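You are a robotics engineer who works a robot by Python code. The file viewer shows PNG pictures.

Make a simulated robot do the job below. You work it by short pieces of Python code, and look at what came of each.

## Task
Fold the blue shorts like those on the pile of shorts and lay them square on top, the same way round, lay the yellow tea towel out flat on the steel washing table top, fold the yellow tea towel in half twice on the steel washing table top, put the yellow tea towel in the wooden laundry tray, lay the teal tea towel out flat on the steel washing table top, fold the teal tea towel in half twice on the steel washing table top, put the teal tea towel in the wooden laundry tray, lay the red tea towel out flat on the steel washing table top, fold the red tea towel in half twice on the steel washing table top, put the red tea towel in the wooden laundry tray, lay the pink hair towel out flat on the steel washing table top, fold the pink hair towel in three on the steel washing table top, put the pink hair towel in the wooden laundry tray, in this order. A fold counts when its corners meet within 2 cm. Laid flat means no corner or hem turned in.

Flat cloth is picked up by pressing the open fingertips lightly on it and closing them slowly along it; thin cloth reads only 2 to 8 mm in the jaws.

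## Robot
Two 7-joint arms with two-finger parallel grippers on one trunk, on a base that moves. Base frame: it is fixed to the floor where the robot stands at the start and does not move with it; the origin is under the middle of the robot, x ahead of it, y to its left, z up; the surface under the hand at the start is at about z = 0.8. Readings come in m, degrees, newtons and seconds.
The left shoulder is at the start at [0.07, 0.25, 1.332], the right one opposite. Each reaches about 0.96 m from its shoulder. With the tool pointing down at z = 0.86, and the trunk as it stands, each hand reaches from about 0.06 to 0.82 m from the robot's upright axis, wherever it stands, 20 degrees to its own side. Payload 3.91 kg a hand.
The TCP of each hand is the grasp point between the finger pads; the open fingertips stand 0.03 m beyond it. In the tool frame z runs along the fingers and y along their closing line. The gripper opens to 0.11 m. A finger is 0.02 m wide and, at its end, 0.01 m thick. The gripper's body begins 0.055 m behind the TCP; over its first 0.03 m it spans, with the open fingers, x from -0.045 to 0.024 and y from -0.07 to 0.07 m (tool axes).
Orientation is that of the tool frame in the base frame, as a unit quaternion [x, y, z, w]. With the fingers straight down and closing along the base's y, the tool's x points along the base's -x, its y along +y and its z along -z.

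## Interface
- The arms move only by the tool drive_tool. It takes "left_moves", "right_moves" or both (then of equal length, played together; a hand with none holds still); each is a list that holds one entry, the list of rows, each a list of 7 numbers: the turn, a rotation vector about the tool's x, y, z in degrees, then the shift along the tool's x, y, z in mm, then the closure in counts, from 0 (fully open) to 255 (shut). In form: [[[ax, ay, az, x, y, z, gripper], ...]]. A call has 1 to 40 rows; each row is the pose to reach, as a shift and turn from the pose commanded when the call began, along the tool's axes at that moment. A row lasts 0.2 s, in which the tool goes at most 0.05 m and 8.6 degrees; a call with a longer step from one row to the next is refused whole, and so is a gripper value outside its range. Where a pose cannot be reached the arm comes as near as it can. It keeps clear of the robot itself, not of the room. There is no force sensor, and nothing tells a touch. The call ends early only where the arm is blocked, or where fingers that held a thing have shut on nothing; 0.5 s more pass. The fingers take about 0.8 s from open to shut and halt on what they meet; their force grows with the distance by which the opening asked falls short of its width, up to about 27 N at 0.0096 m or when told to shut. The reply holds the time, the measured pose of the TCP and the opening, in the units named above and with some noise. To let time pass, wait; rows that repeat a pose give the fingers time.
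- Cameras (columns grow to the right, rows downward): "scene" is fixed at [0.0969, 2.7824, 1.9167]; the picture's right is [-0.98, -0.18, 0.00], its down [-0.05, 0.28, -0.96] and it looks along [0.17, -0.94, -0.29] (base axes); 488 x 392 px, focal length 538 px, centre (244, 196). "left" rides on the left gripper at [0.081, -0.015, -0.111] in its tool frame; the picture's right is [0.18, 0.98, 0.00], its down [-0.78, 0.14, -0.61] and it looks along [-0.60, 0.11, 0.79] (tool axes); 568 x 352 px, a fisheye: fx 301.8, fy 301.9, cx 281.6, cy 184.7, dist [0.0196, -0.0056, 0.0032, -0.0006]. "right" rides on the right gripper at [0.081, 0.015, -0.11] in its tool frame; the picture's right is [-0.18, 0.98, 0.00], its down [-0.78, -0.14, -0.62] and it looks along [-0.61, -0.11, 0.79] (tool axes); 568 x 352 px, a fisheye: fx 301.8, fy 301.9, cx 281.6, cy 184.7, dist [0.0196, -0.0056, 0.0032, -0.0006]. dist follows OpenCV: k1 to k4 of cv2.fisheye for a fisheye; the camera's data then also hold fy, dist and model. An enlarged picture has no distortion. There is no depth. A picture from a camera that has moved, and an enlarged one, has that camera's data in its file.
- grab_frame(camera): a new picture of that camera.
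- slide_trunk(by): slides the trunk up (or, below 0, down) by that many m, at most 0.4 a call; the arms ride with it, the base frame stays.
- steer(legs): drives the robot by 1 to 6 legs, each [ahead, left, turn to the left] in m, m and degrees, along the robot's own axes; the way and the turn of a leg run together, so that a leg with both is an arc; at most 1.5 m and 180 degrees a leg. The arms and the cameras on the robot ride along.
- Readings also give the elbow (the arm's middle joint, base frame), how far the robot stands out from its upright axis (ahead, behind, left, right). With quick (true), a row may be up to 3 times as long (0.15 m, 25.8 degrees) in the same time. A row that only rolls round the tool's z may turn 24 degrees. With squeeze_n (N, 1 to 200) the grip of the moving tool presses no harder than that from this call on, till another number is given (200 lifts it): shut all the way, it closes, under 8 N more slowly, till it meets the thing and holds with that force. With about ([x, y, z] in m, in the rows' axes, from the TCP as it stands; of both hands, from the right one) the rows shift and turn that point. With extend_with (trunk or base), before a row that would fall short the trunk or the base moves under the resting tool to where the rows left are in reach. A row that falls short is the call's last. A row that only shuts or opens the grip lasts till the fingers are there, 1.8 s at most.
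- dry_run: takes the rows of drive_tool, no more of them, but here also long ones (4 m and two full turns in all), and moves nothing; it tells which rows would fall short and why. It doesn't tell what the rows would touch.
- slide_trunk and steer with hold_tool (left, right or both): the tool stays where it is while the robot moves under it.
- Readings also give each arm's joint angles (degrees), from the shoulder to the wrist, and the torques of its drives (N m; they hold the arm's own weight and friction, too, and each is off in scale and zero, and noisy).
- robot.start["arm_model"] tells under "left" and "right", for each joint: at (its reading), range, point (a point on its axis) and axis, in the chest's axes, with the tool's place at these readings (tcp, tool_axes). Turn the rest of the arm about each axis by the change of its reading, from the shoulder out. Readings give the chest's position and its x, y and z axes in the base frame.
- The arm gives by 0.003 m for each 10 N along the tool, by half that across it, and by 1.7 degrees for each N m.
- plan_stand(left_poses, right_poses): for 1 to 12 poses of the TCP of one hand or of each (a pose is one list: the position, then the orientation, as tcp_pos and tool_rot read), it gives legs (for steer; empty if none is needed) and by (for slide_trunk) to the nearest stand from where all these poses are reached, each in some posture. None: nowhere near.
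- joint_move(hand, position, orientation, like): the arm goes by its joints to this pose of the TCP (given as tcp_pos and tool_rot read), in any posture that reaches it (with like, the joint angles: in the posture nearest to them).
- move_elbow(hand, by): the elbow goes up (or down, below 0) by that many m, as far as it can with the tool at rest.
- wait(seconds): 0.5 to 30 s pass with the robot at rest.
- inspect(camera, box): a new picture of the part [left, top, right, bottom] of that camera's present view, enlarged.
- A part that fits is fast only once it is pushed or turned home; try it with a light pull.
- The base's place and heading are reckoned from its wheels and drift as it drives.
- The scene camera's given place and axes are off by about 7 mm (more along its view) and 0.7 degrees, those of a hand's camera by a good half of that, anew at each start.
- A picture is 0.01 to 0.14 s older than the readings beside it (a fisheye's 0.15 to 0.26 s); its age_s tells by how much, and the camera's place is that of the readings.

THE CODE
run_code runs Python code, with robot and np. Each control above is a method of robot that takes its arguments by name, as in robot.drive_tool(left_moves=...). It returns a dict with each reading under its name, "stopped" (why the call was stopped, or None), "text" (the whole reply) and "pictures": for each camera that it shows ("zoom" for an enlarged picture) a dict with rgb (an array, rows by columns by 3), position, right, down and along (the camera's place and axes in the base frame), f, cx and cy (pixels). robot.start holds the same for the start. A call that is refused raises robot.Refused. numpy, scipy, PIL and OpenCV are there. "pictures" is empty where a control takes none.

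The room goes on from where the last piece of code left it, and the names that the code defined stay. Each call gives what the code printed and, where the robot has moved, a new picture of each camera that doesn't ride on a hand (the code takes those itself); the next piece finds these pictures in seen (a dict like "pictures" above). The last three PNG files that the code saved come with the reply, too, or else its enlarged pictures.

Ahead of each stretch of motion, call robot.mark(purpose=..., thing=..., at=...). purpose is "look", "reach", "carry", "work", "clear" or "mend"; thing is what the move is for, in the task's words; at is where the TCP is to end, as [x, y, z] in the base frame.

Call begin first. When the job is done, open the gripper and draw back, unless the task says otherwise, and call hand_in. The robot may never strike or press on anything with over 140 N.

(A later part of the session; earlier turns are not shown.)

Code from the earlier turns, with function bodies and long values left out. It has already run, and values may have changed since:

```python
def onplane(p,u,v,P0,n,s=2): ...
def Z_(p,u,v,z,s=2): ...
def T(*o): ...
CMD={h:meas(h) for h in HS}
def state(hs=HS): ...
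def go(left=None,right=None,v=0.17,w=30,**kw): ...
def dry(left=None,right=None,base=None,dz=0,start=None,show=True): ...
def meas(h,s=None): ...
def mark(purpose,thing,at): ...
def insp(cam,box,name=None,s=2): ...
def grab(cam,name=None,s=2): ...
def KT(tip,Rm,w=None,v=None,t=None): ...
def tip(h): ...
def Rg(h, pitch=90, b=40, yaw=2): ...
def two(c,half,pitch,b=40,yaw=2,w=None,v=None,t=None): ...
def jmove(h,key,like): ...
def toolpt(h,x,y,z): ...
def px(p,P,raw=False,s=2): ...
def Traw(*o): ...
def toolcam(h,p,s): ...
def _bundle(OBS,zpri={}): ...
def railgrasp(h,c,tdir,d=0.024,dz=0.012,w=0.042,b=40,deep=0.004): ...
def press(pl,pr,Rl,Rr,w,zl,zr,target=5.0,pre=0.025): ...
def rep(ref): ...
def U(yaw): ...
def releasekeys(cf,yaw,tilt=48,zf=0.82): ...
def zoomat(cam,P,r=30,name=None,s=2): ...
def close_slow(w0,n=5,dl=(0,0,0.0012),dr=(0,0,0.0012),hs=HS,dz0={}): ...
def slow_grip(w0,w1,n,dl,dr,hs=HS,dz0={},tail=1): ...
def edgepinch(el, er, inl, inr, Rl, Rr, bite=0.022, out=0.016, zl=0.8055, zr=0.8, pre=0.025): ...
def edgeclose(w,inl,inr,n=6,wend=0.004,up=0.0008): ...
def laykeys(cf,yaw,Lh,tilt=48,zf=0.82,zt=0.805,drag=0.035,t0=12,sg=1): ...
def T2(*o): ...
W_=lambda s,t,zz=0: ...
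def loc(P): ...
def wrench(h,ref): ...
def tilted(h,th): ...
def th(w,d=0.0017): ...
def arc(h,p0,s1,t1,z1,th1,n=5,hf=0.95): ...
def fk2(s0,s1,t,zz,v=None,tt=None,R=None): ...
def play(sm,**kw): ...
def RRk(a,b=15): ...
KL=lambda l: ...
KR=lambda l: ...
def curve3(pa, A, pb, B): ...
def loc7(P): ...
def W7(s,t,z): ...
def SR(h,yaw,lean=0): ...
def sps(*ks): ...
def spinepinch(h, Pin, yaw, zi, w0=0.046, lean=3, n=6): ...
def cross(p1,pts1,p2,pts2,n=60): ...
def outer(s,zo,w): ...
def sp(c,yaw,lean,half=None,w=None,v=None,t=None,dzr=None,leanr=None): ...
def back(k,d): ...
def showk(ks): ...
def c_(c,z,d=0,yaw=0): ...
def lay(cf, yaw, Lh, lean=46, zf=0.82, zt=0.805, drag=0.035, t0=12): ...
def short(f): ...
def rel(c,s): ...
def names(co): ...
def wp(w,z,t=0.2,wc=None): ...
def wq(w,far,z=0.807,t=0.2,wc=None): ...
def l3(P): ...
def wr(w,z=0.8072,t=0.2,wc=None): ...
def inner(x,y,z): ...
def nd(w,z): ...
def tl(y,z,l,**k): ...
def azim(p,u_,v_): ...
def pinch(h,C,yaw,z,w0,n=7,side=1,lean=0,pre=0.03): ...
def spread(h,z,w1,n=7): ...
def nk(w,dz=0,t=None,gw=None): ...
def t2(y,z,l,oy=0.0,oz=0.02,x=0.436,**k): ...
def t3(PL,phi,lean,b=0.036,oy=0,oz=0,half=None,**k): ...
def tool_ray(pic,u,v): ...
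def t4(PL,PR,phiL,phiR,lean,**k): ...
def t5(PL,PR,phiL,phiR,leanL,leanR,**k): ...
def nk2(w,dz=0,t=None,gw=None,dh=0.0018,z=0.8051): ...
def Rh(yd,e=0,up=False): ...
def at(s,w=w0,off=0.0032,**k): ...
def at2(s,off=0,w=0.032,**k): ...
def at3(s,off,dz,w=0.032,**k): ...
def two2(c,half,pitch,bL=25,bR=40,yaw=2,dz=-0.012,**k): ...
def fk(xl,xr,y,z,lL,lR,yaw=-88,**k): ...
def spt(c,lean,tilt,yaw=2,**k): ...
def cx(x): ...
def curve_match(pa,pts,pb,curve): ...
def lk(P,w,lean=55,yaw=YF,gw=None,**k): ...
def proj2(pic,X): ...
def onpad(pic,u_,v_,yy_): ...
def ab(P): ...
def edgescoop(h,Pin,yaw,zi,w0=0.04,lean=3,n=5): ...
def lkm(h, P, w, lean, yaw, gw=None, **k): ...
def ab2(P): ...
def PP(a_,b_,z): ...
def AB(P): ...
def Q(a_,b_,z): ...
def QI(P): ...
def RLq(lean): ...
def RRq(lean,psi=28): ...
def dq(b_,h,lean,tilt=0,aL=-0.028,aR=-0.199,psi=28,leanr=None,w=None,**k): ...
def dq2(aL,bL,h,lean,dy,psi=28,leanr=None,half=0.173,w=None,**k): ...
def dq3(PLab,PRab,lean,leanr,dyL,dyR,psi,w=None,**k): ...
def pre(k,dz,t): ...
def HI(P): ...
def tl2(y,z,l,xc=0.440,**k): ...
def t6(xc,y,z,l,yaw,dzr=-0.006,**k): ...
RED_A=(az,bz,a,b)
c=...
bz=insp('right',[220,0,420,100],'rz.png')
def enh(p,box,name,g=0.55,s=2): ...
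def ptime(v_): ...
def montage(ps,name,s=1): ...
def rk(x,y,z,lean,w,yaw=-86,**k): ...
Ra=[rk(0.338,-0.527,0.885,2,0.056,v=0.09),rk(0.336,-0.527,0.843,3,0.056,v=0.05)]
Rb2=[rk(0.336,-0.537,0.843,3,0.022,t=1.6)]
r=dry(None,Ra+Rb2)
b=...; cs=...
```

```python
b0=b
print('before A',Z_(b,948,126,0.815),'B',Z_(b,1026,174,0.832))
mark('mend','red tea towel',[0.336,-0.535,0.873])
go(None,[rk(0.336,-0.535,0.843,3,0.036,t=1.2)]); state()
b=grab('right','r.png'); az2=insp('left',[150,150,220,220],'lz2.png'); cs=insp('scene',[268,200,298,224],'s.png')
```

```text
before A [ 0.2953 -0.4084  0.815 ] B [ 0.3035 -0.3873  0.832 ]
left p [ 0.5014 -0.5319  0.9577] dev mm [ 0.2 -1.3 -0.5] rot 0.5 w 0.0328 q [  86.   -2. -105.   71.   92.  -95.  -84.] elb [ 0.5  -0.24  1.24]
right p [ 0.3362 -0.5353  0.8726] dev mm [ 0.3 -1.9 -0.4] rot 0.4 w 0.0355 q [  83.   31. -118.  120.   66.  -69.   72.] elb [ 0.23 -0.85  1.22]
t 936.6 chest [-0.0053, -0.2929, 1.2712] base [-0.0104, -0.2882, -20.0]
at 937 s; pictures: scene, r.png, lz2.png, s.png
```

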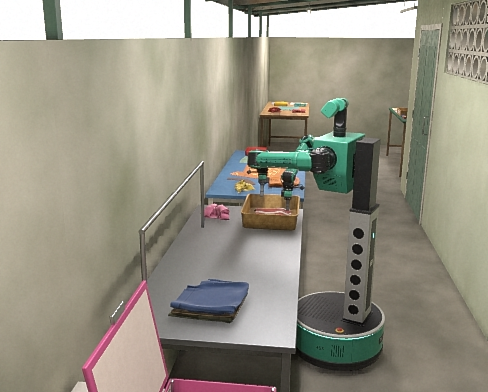

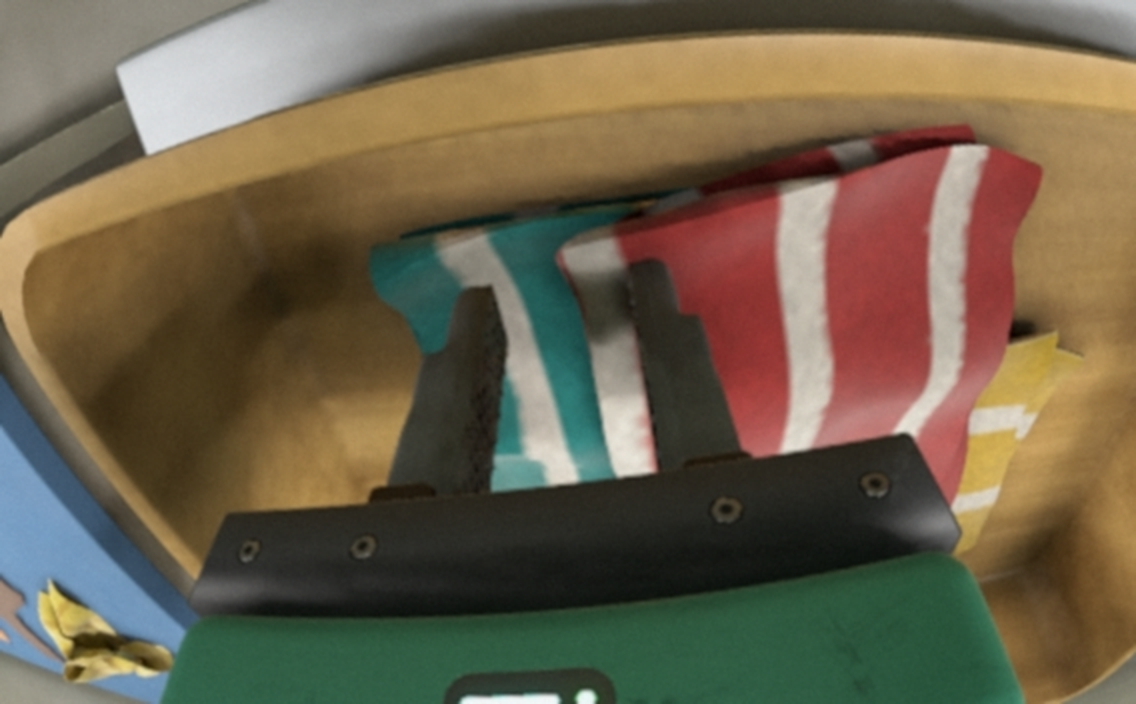

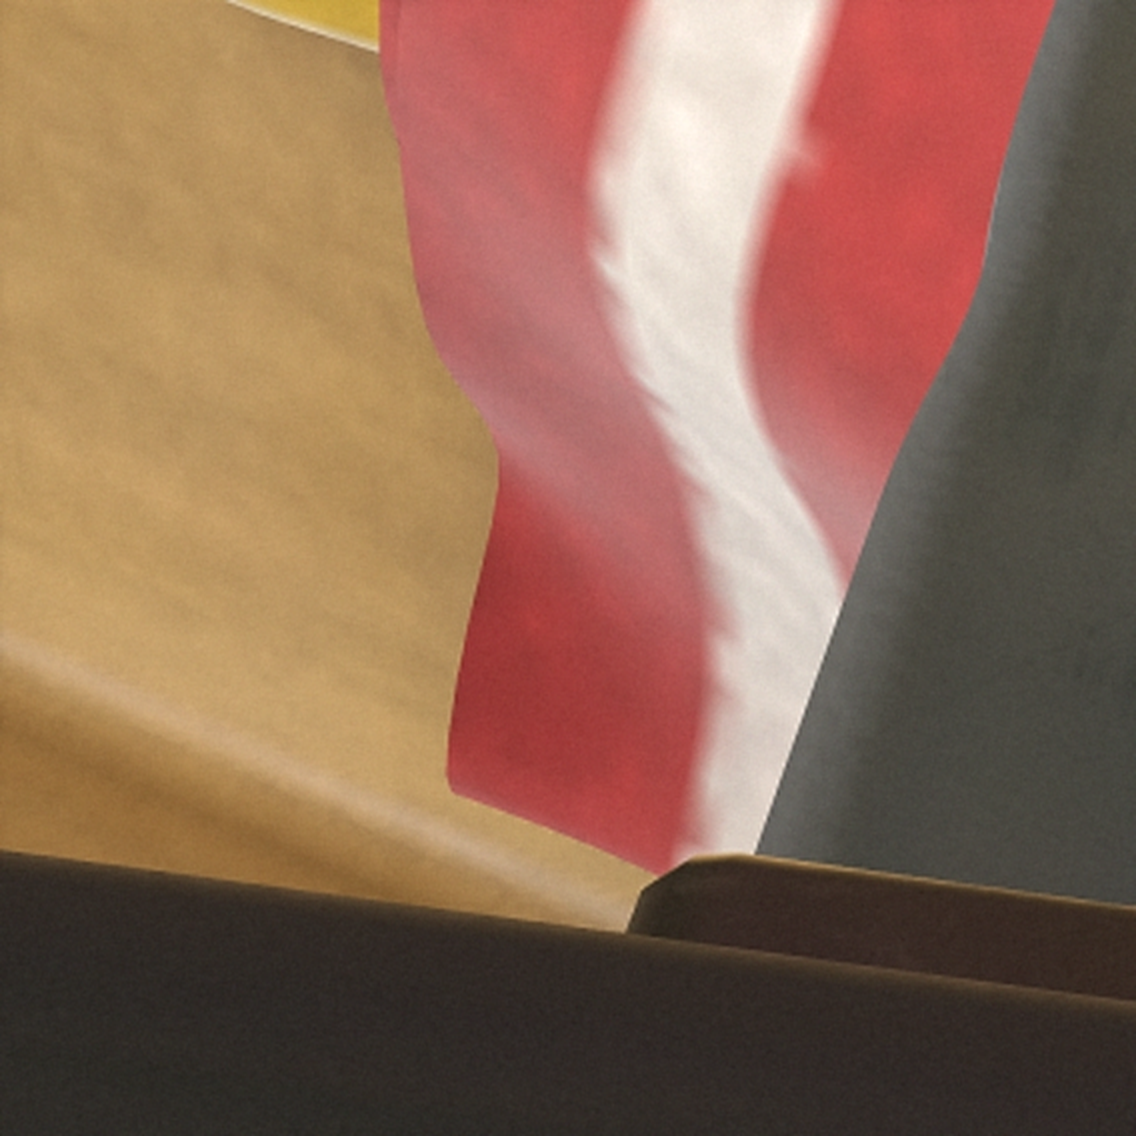

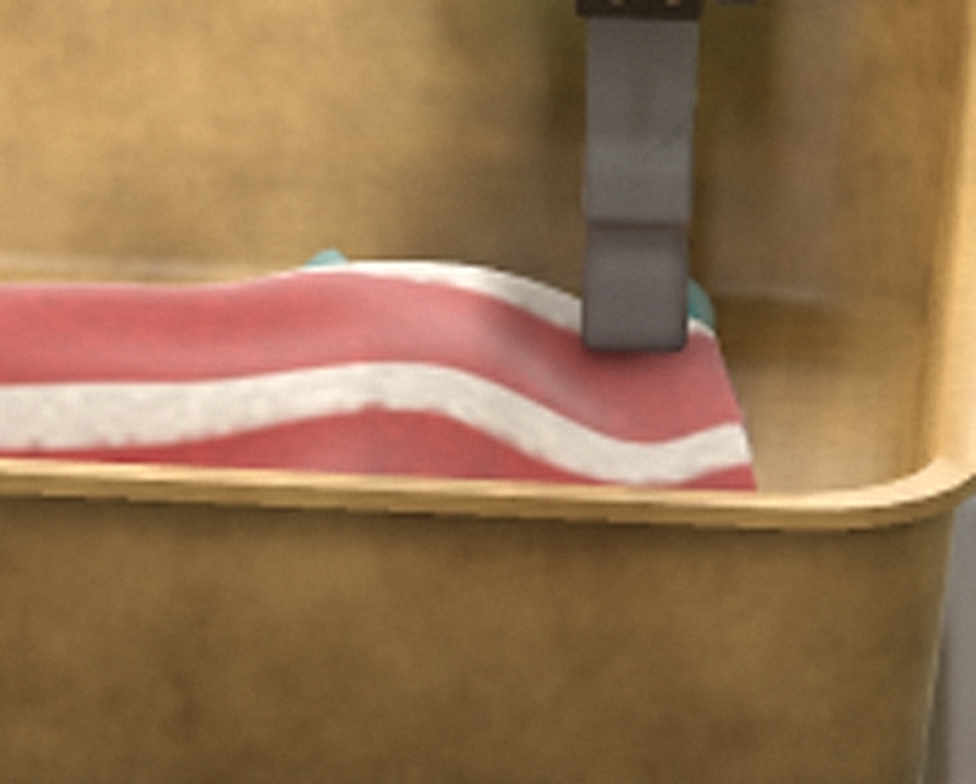

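```python
for yw in (-176,4):
    Ra=[rk(0.336,-0.53,0.875,3,0.044,v=0.07),rk(0.325,-0.475,0.885,5 if yw<-90 else -5,0.05,yaw=yw,v=0.09),rk(0.32,-0.475,0.832,5 if yw<-90 else -5,0.05,yaw=yw,v=0.05)]
    r=dry(None,Ra); print(yw,r['text'][:400]); Rm=SR('right',yw,5 if yw<-90 else -5); print(np.round(Rm,2))
```

```text
23 rows: every row is in reach
-176 every row is in reach
[[-0.07  0.99 -0.09]
 [ 1.    0.07 -0.01]
 [ 0.   -0.09 -1.  ]]
23 rows: every row is in reach
4 every row is in reach
[[ 0.07 -0.99 -0.09]
 [-1.   -0.07 -0.01]
 [ 0.    0.09 -1.  ]]
at 937 s; pictures: scene
```

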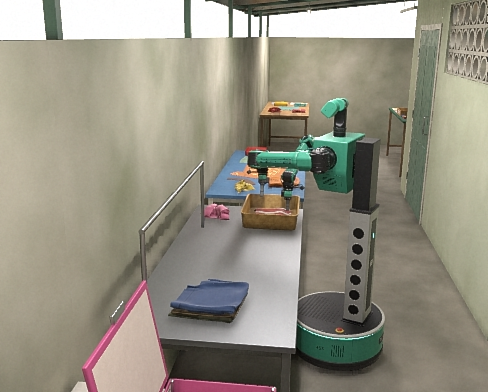

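```python
Ra=[rk(0.336,-0.53,0.875,3,0.044,v=0.07),rk(0.323,-0.475,0.875,5,0.05,yaw=-176,v=0.09)]
mark('mend','red tea towel',[0.325,-0.475,0.905])
go(None,Ra,v=0.09,w=45); state()
a=grab('left','l.png'); b=grab('right','r.png'); cs=insp('scene',[268,195,298,224],'s.png')
```

```text
left p [ 0.5015 -0.5318  0.9577] dev mm [ 0.3 -1.2 -0.5] rot 0.5 w 0.0328 q [  86.   -2. -105.   71.   92.  -95.  -84.] elb [ 0.5  -0.24  1.24]
right p [ 0.3258 -0.4771  0.9045] dev mm [ 0.1 -2.3 -0.4] rot 0.4 w 0.0484 q [  75.   28. -104.  120.   72.  -80.  162.] elb [ 0.24 -0.83  1.18]
t 939.9 chest [-0.0052, -0.2928, 1.2715] base [-0.0104, -0.2882, -20.0]
at 940 s; pictures: scene, l.png, r.png, s.png
```

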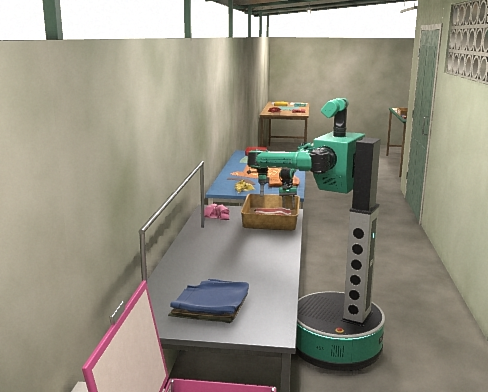

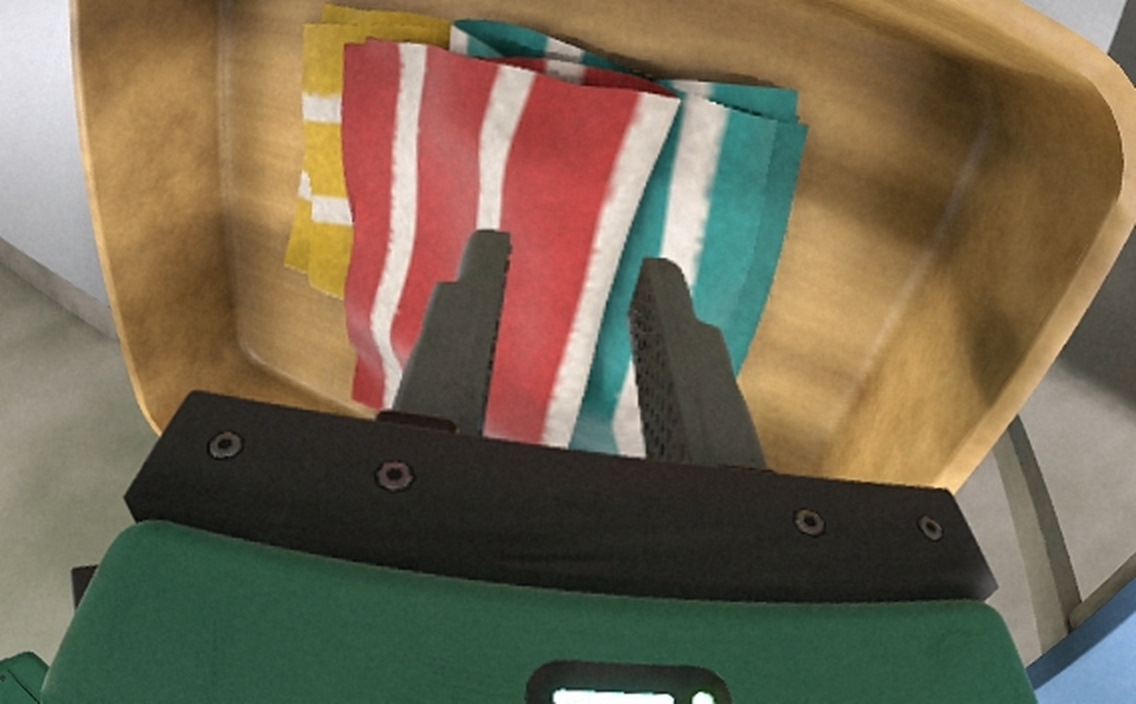

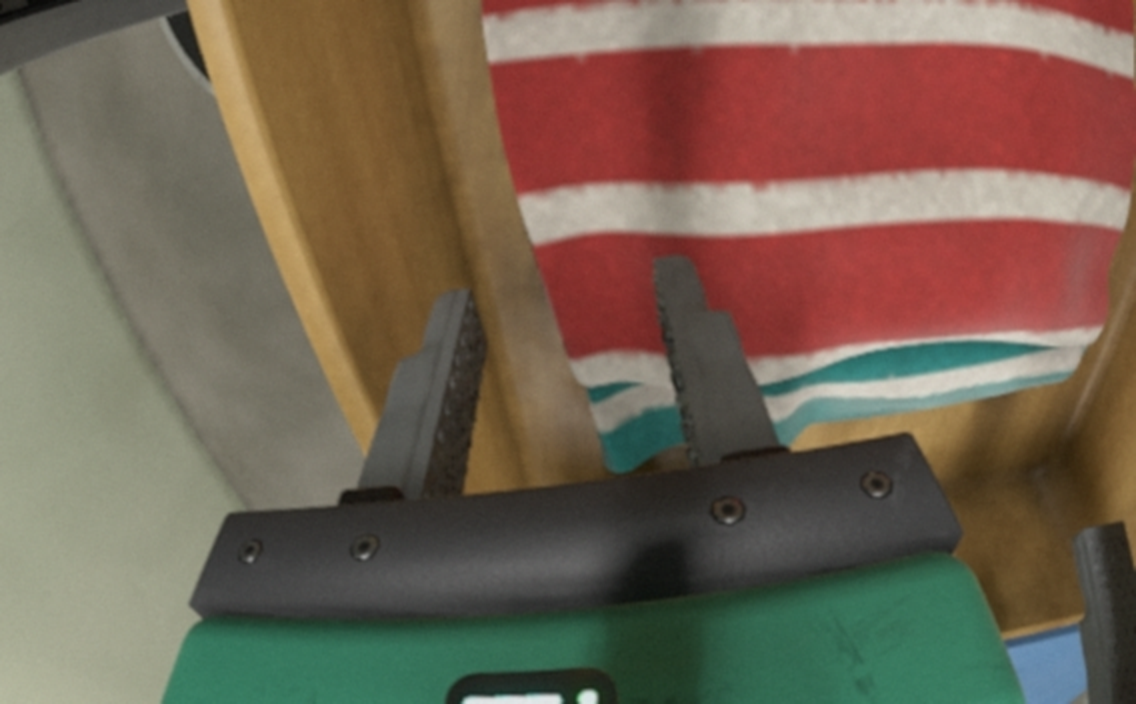

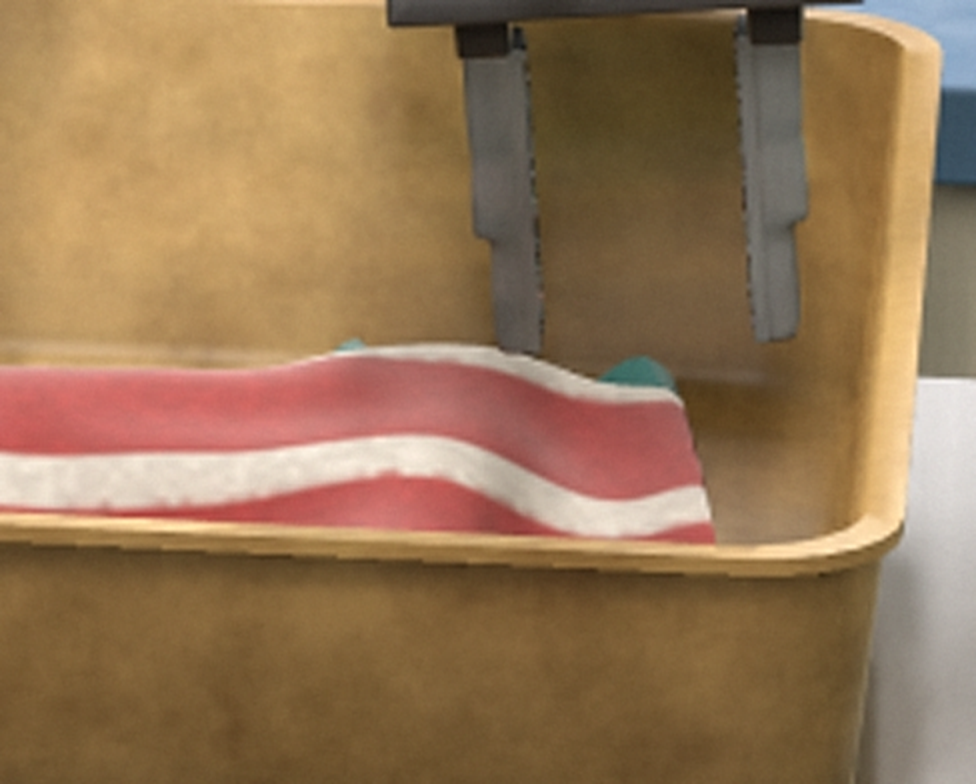

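```python
print('s4 +y',T((b,516,196),(cs,709,521)),'s4 -y',T((b,532,246),(cs,700,486)),'s3',T((b,568,360),(cs,683,405)))
for z in (0.83,0.84): print(z,[np.round(Z_(b,u_,v_,z),4) for u_,v_ in [(484,16),(489,64),(516,196),(532,246),(568,360)]])
p_,R_=CMD['right']
for sg,(u_,v_) in ((1,(520,352)),(-1,(775,340))):
    f_=meas['right'][0]+0.03*R_[:,2]+sg*R_[:,1]*0.029 if isinstance(meas,dict) else p_+0.03*R_[:,2]+sg*R_[:,1]*0.029
    print(np.round(f_,4),np.round(onplane(cs,u_,v_,f_,np.array([0,1.,0])),4))
for nm,(u_,v_,y_) in [('s4 closed +y',(709,521,-0.456)),('s4 closed -y',(700,486,-0.473)),('valley +y',(610,537,-0.458)),('valley -y',(610,499,-0.475)),('s3',(683,405,-0.515))]:
    print(nm,np.round(onplane(cs,u_,v_,[0,y_,0],np.array([0,1.,0])),4))
print('bottom pair before', [np.round(Z_(b0,u_,v_,0.82),4) for u_,v_ in [(810,150),(680,192),(645,197)]])
print('rim',[np.round(Z_(b,u_,v_,0.905),4) for u_,v_ in [(262,130),(310,270),(378,415)]], 'floor',[np.round(Z_(b,u_,v_,0.813),4) for u_,v_ in [(440,130),(470,280),(520,470)]])
```

```text
s4 +y (array([ 0.3079, -0.4582,  0.8349]), [0.0025, 0.0025]) s4 -y (array([ 0.3113, -0.4752,  0.8378]), [0.0026, 0.0026]) s3 (array([ 0.319 , -0.5188,  0.8434]), [0.0023, 0.0023])
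0.83 [array([ 0.3029, -0.4007,  0.83  ]), array([ 0.3022, -0.4159,  0.83  ]), array([ 0.3043, -0.4608,  0.83  ]), array([ 0.3071, -0.4798,  0.83  ]), array([ 0.3145, -0.5298,  0.83  ])]
0.84 [array([ 0.3051, -0.4001,  0.84  ]), array([ 0.3044, -0.4144,  0.84  ]), array([ 0.3064, -0.4569,  0.84  ]), array([ 0.3091, -0.4749,  0.84  ]), array([ 0.3162, -0.5222,  0.84  ])]
[ 0.3518 -0.473   0.8725] [ 0.3566 -0.473   0.8688]
[ 0.2942 -0.477   0.8775] [ 0.2972 -0.477   0.8733]
s4 closed +y [ 0.3102 -0.456   0.8349]
s4 closed -y [ 0.3136 -0.473   0.8377]
valley +y [ 0.3334 -0.458   0.8291]
valley -y [ 0.3349 -0.475   0.8328]
s3 [ 0.3209 -0.515   0.8439]
bottom pair before [array([ 0.3028, -0.4562,  0.82  ]), array([ 0.3147, -0.4945,  0.82  ]), array([ 0.3157, -0.5047,  0.82  ])]
rim [array([ 0.2688, -0.4096,  0.905 ]), array([ 0.2695, -0.444 ,  0.905 ]), array([ 0.2733, -0.4892,  0.905 ])] floor [array([ 0.2772, -0.4395,  0.813 ]), array([ 0.2768, -0.5013,  0.813 ]), array([ 0.2801, -0.612 ,  0.813 ])]
at 940 s; pictures: none, as the robot has not moved
```

```python
Ra=[rk(0.322,-0.468,0.831,0,0.048,yaw=-176,v=0.05),rk(0.332,-0.468,0.832,0,0.026,yaw=-176,t=1.2)]
r=dry(None,Ra); print(r['text'][:100])
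mark('mend','red tea towel',[0.332,-0.468,0.862])
go(None,Ra,v=0.06,w=30); state()
b=grab('right','r.png'); bz=insp('right',[200,60,380,200],'rz.png'); cs=insp('scene',[268,195,298,224],'s.png')
```

```text
11 rows: every row is in reach
every row is in reach
left p [ 0.5015 -0.5317  0.9577] dev mm [ 0.3 -1.1 -0.5] rot 0.5 w 0.0328 q [  86.   -2. -105.   71.   92.  -95.  -84.] elb [ 0.5  -0.24  1.23]
right p [ 0.3321 -0.4694  0.8623] dev mm [ 0.1 -1.4  0.3] rot 0.5 w 0.0234 q [  72.   26. -108.  118.   63.  -76.  164.] elb [ 0.24 -0.82  1.15]
t 942.8 chest [-0.0054, -0.2927, 1.2702] base [-0.0104, -0.2882, -20.0]
at 943 s; pictures: scene, r.png, rz.png, s.png
```

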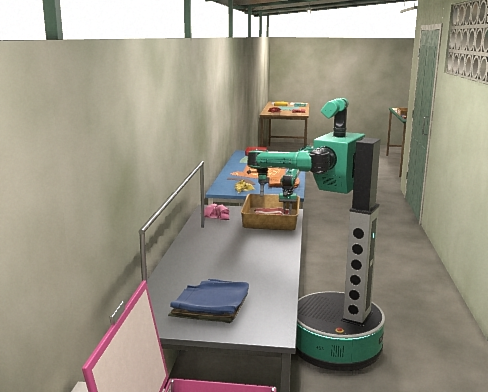

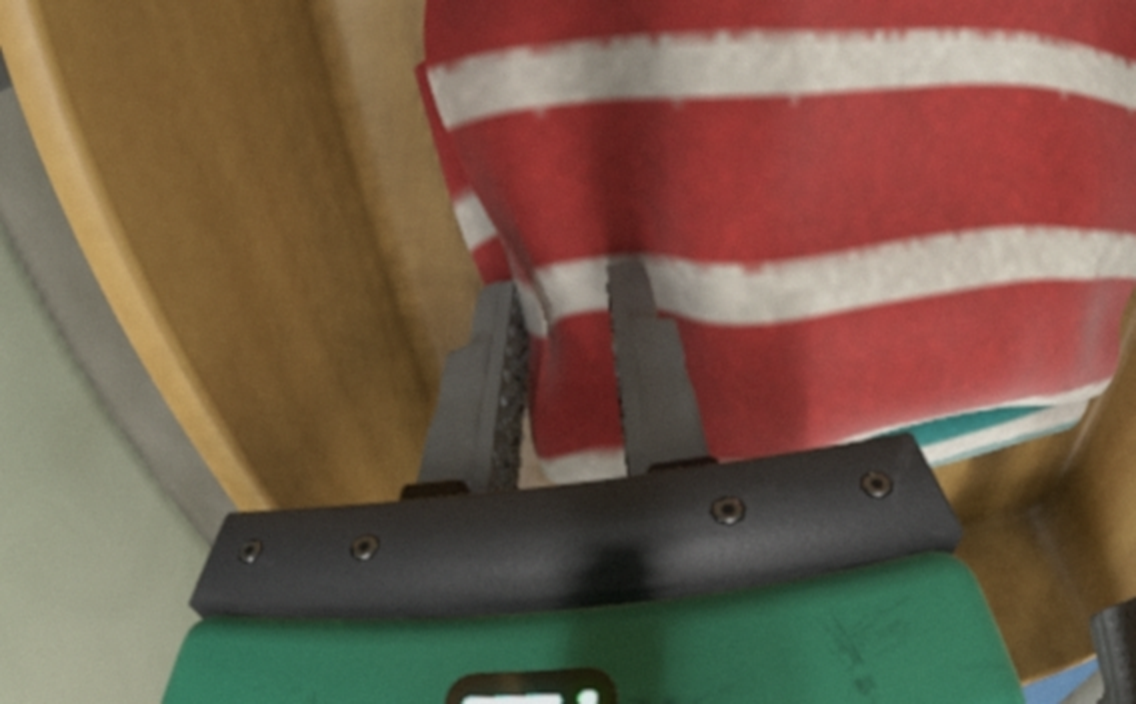

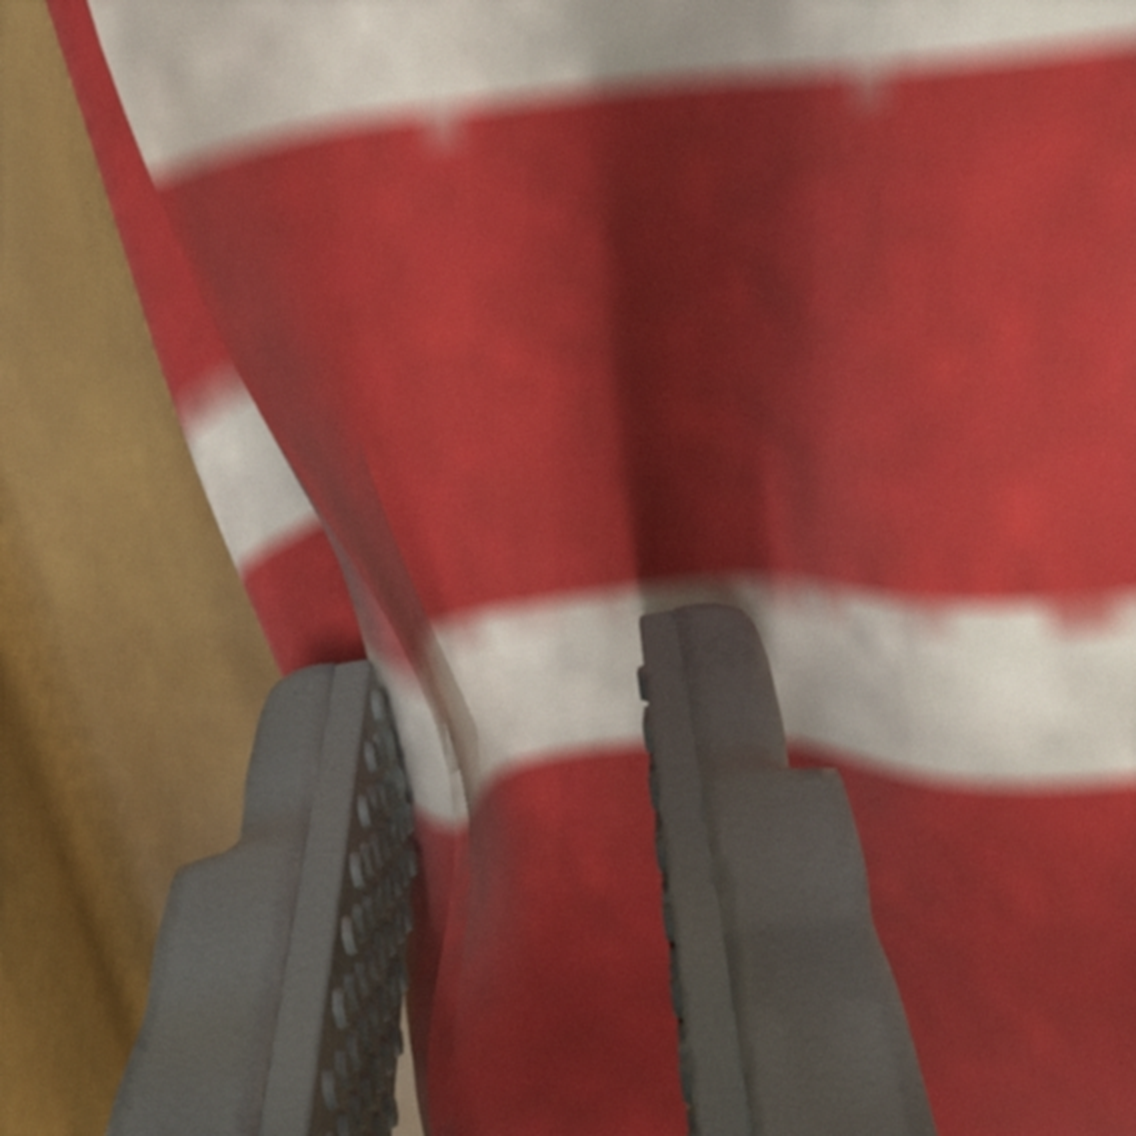

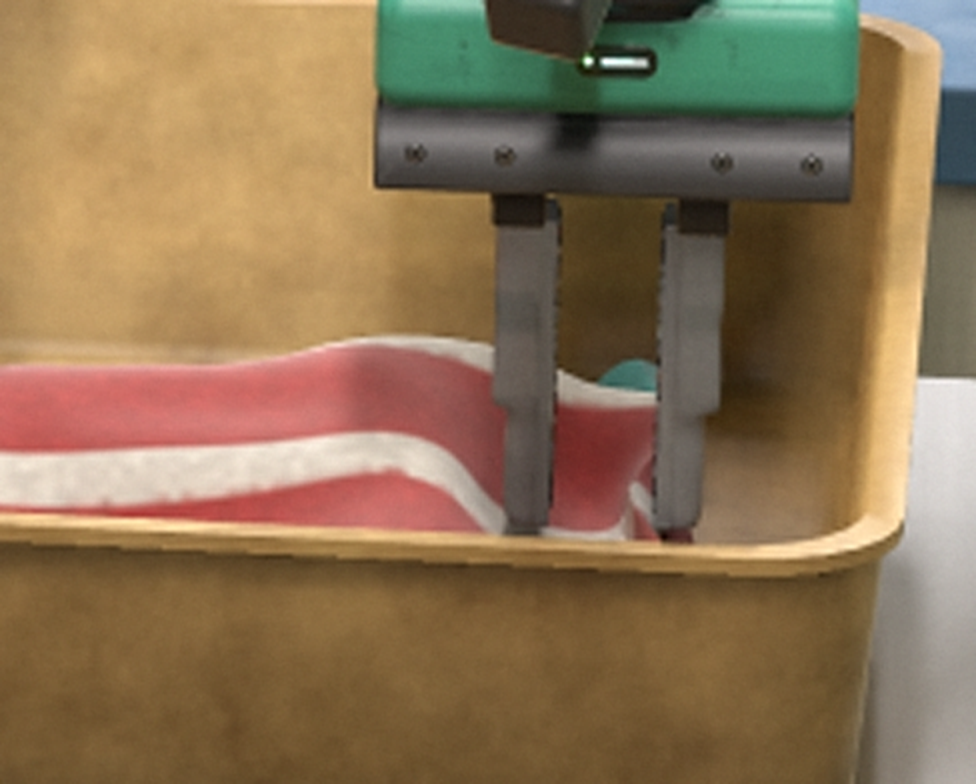

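```python
Ra=[rk(0.341,-0.468,0.832,0,0.0,yaw=-176,t=1.2),rk(0.341,-0.468,0.832,0,0.0,yaw=-176,t=0.4),rk(0.333,-0.474,0.848,0,0.0,yaw=-176,v=0.03),rk(0.326,-0.489,0.850,0,0.0,yaw=-176,v=0.03)]
mark('mend','red tea towel',[0.326,-0.489,0.88])
go(None,Ra,v=0.06,w=30); state()
b=grab('right','r.png'); a=grab('left','l.png'); cs=insp('scene',[268,195,298,224],'s.png')
```

```text
left p [ 0.5012 -0.5319  0.9577] dev mm [ 0.  -1.3 -0.5] rot 0.5 w 0.0328 q [  86.   -2. -105.   71.   92.  -95.  -84.] elb [ 0.5  -0.24  1.24]
right p [ 0.3264 -0.491   0.8799] dev mm [ 0.4 -2.  -0.1] rot 0.4 w 0.002 q [  74.   30. -107.  121.   64.  -76.  162.] elb [ 0.23 -0.84  1.17]
t 946.5 chest [-0.0054, -0.2929, 1.2716] base [-0.0104, -0.2882, -20.0]
at 947 s; pictures: scene, r.png, l.png, s.png
```

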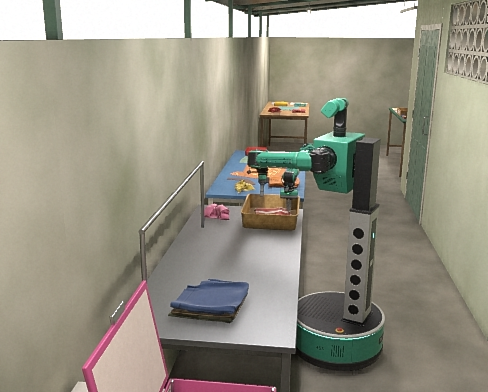

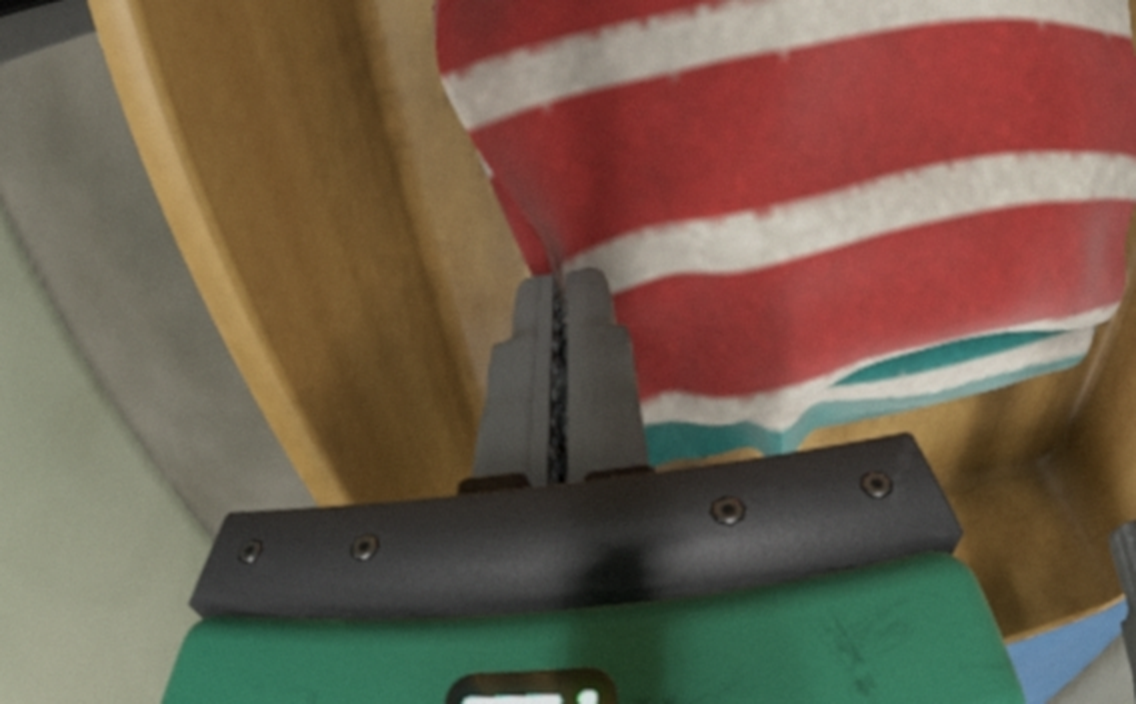

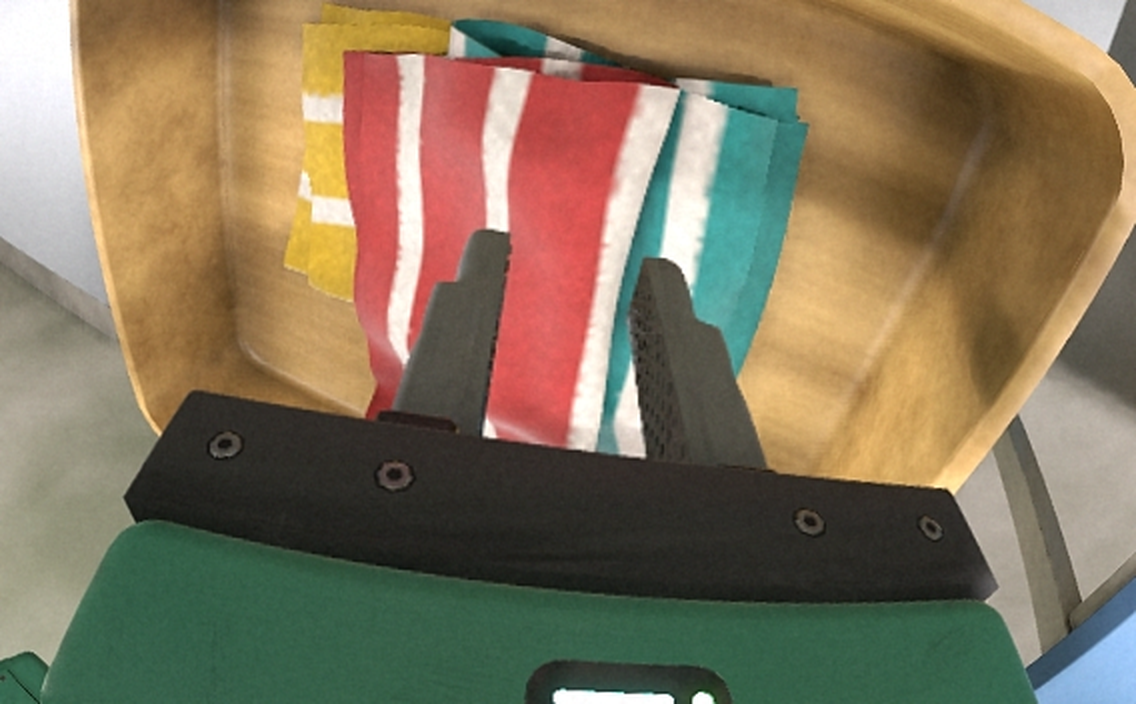

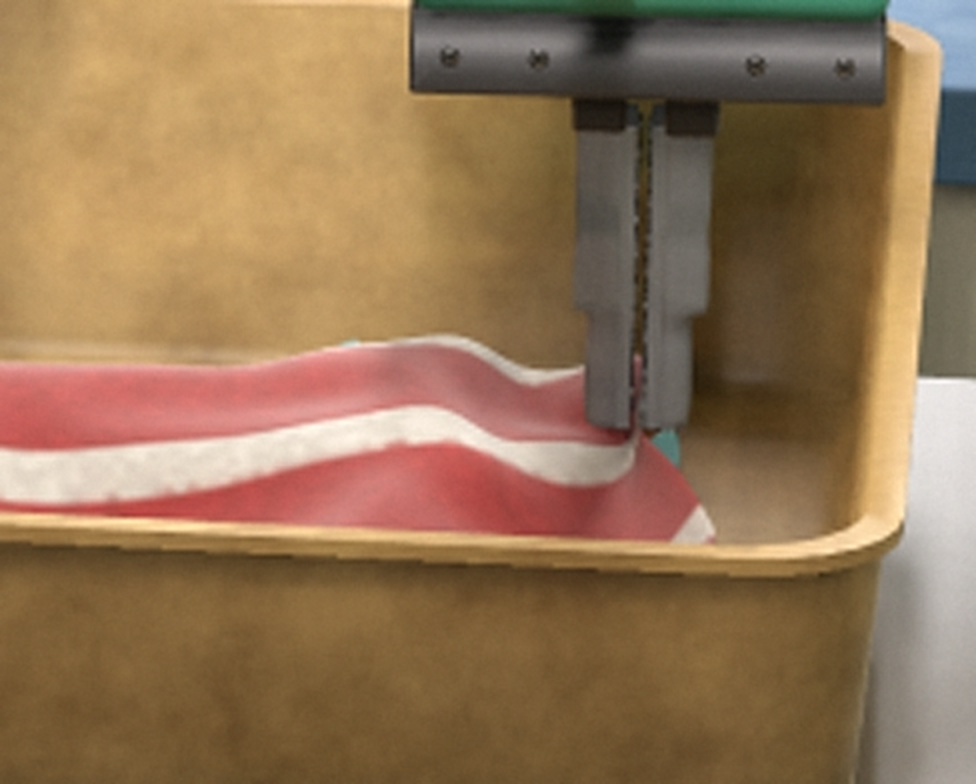

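```python
az=insp('left',[140,0,290,75],'lz.png'); az2=insp('left',[150,150,220,220],'lz2.png'); bz=insp('right',[170,0,330,130],'rz.png')
```

```text
at 947 s; pictures: lz.png, lz2.png, rz.png
```

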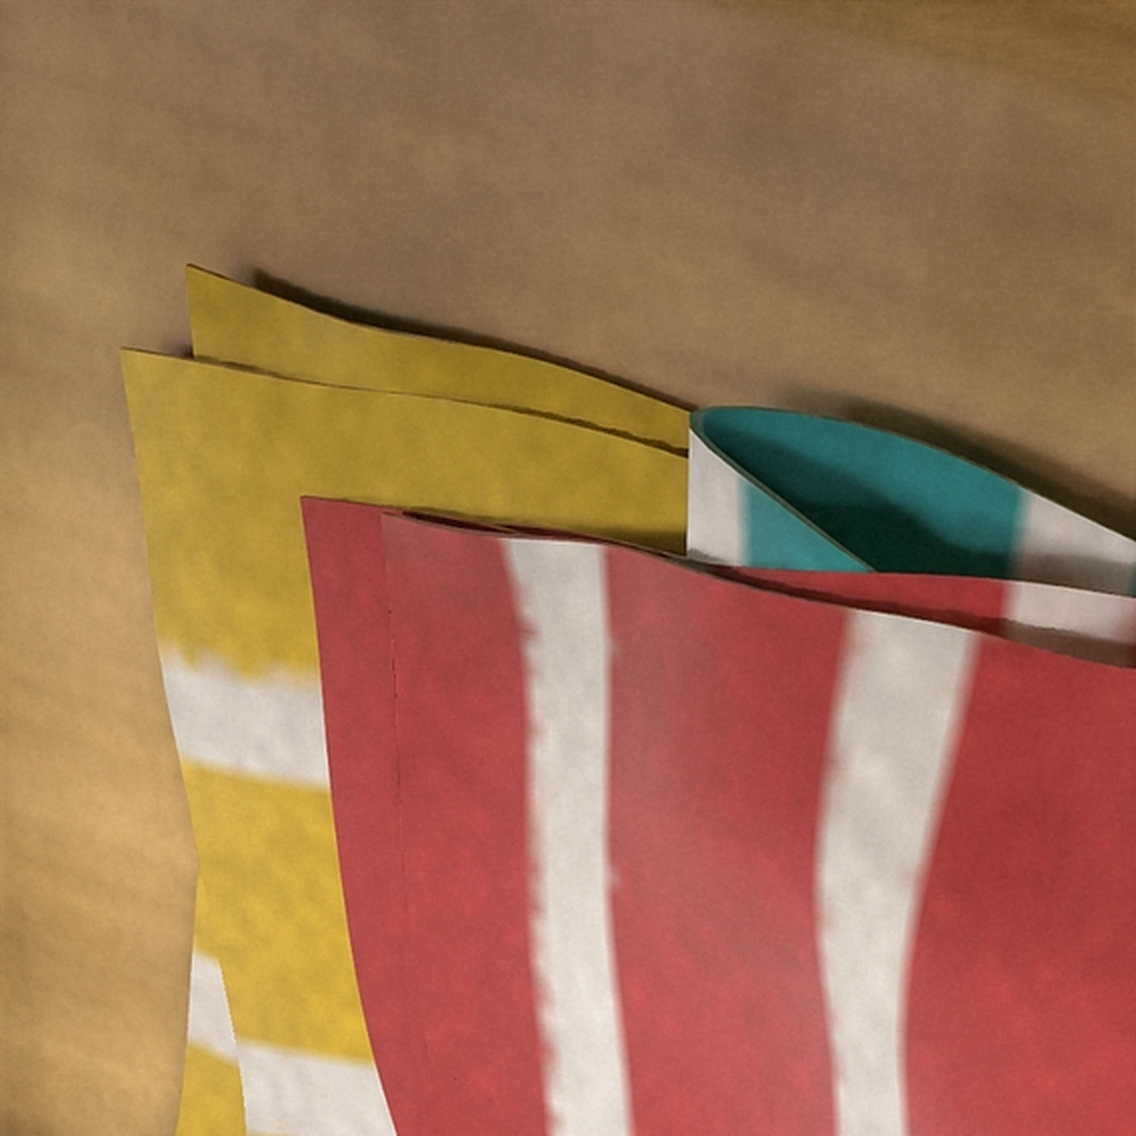

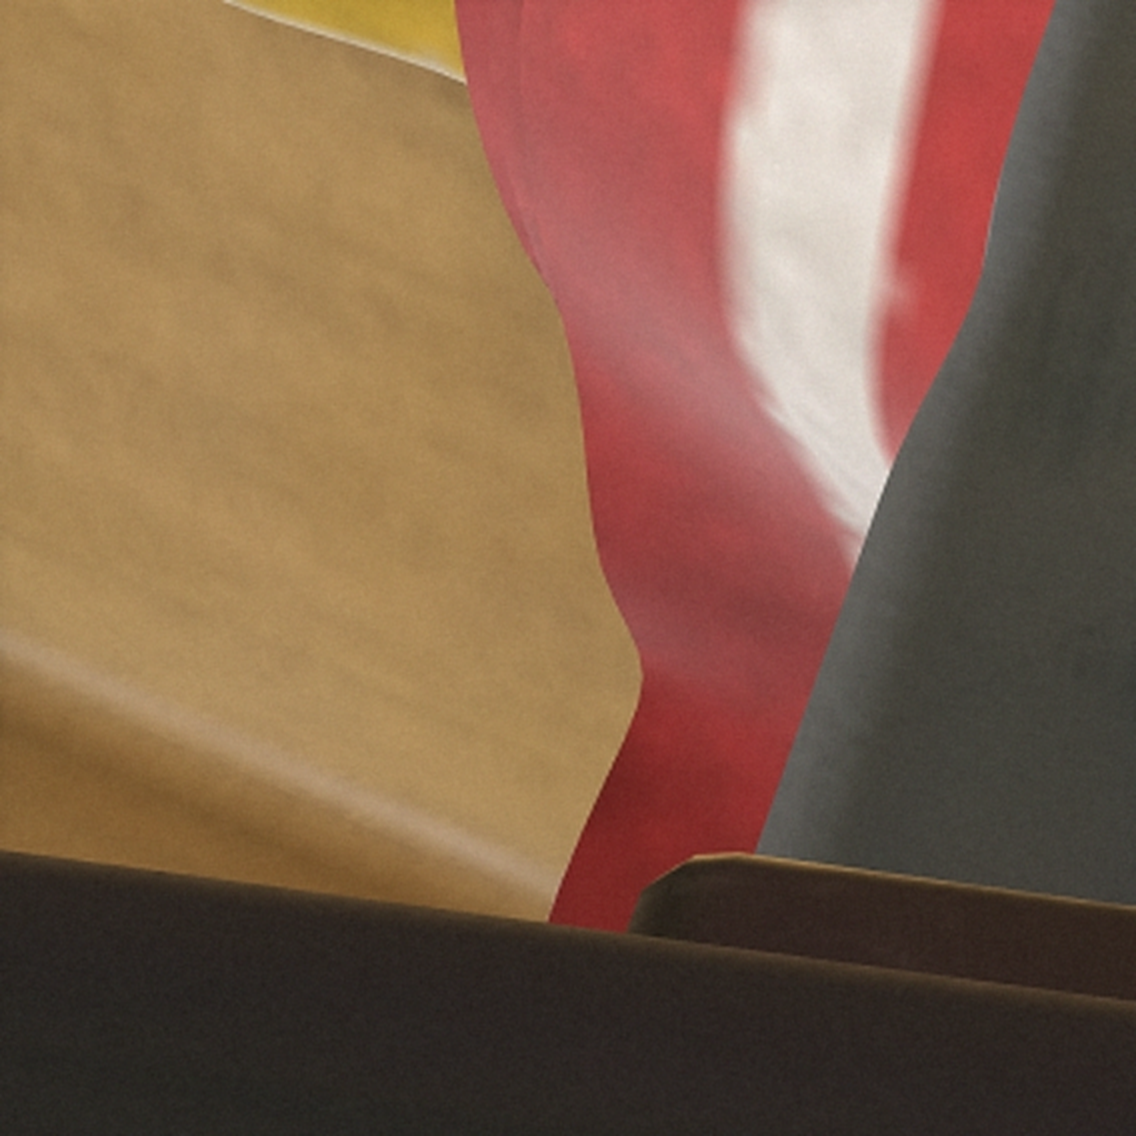

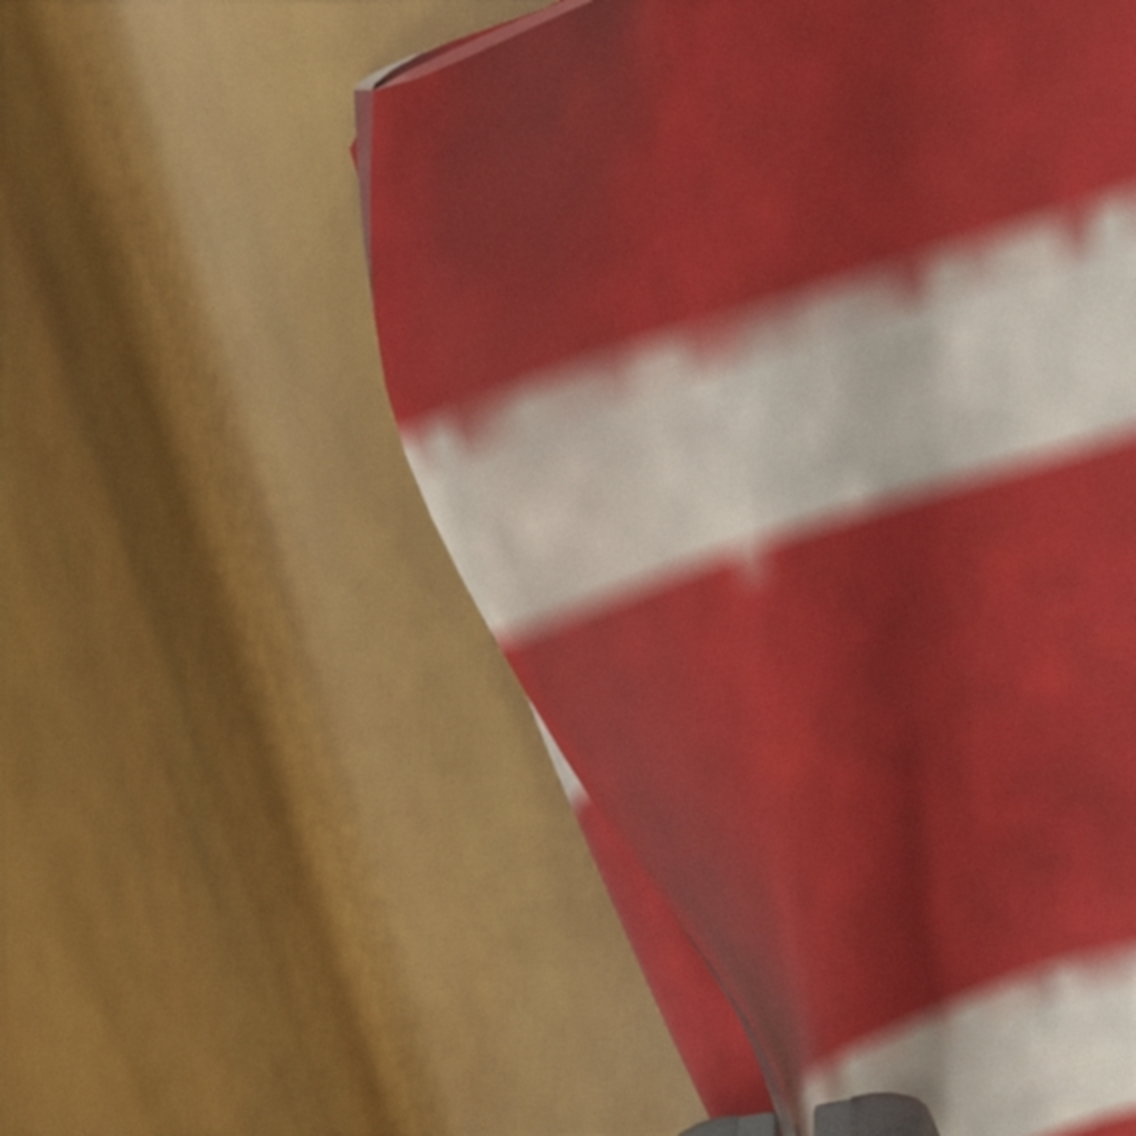

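```python
Ra=[rk(0.326,-0.491,0.840,0,0.0,yaw=-176,v=0.03),rk(0.316,-0.491,0.842,0,0.028,yaw=-176,t=0.8),rk(0.318,-0.491,0.88,0,0.03,yaw=-176,v=0.06),rk(0.34,-0.50,0.94,-5,0.03,yaw=-130,v=0.12)]
r=dry(None,Ra); print(r['text'][:100])
mark('clear','red tea towel',[0.34,-0.50,0.97])
go(None,Ra,v=0.12,w=45); state()
b=grab('right','r.png'); a=grab('left','l.png'); az=insp('left',[140,0,290,75],'lz.png')
```

```text
17 rows: every row is in reach
every row is in reach
left p [ 0.5013 -0.5319  0.9577] dev mm [ 0.1 -1.3 -0.5] rot 0.5 w 0.0328 q [  86.   -2. -105.   71.   92.  -95.  -84.] elb [ 0.5  -0.24  1.24]
right p [ 0.3381 -0.504   0.9694] dev mm [-0.3 -2.  -0.5] rot 0.2 w 0.0308 q [  86.   34. -105.  127.   74.  -74.  116.] elb [ 0.22 -0.86  1.24]
t 950.0 chest [-0.0053, -0.2929, 1.2711] base [-0.0104, -0.2882, -20.0]
at 950 s; pictures: scene, r.png, l.png, lz.png
```

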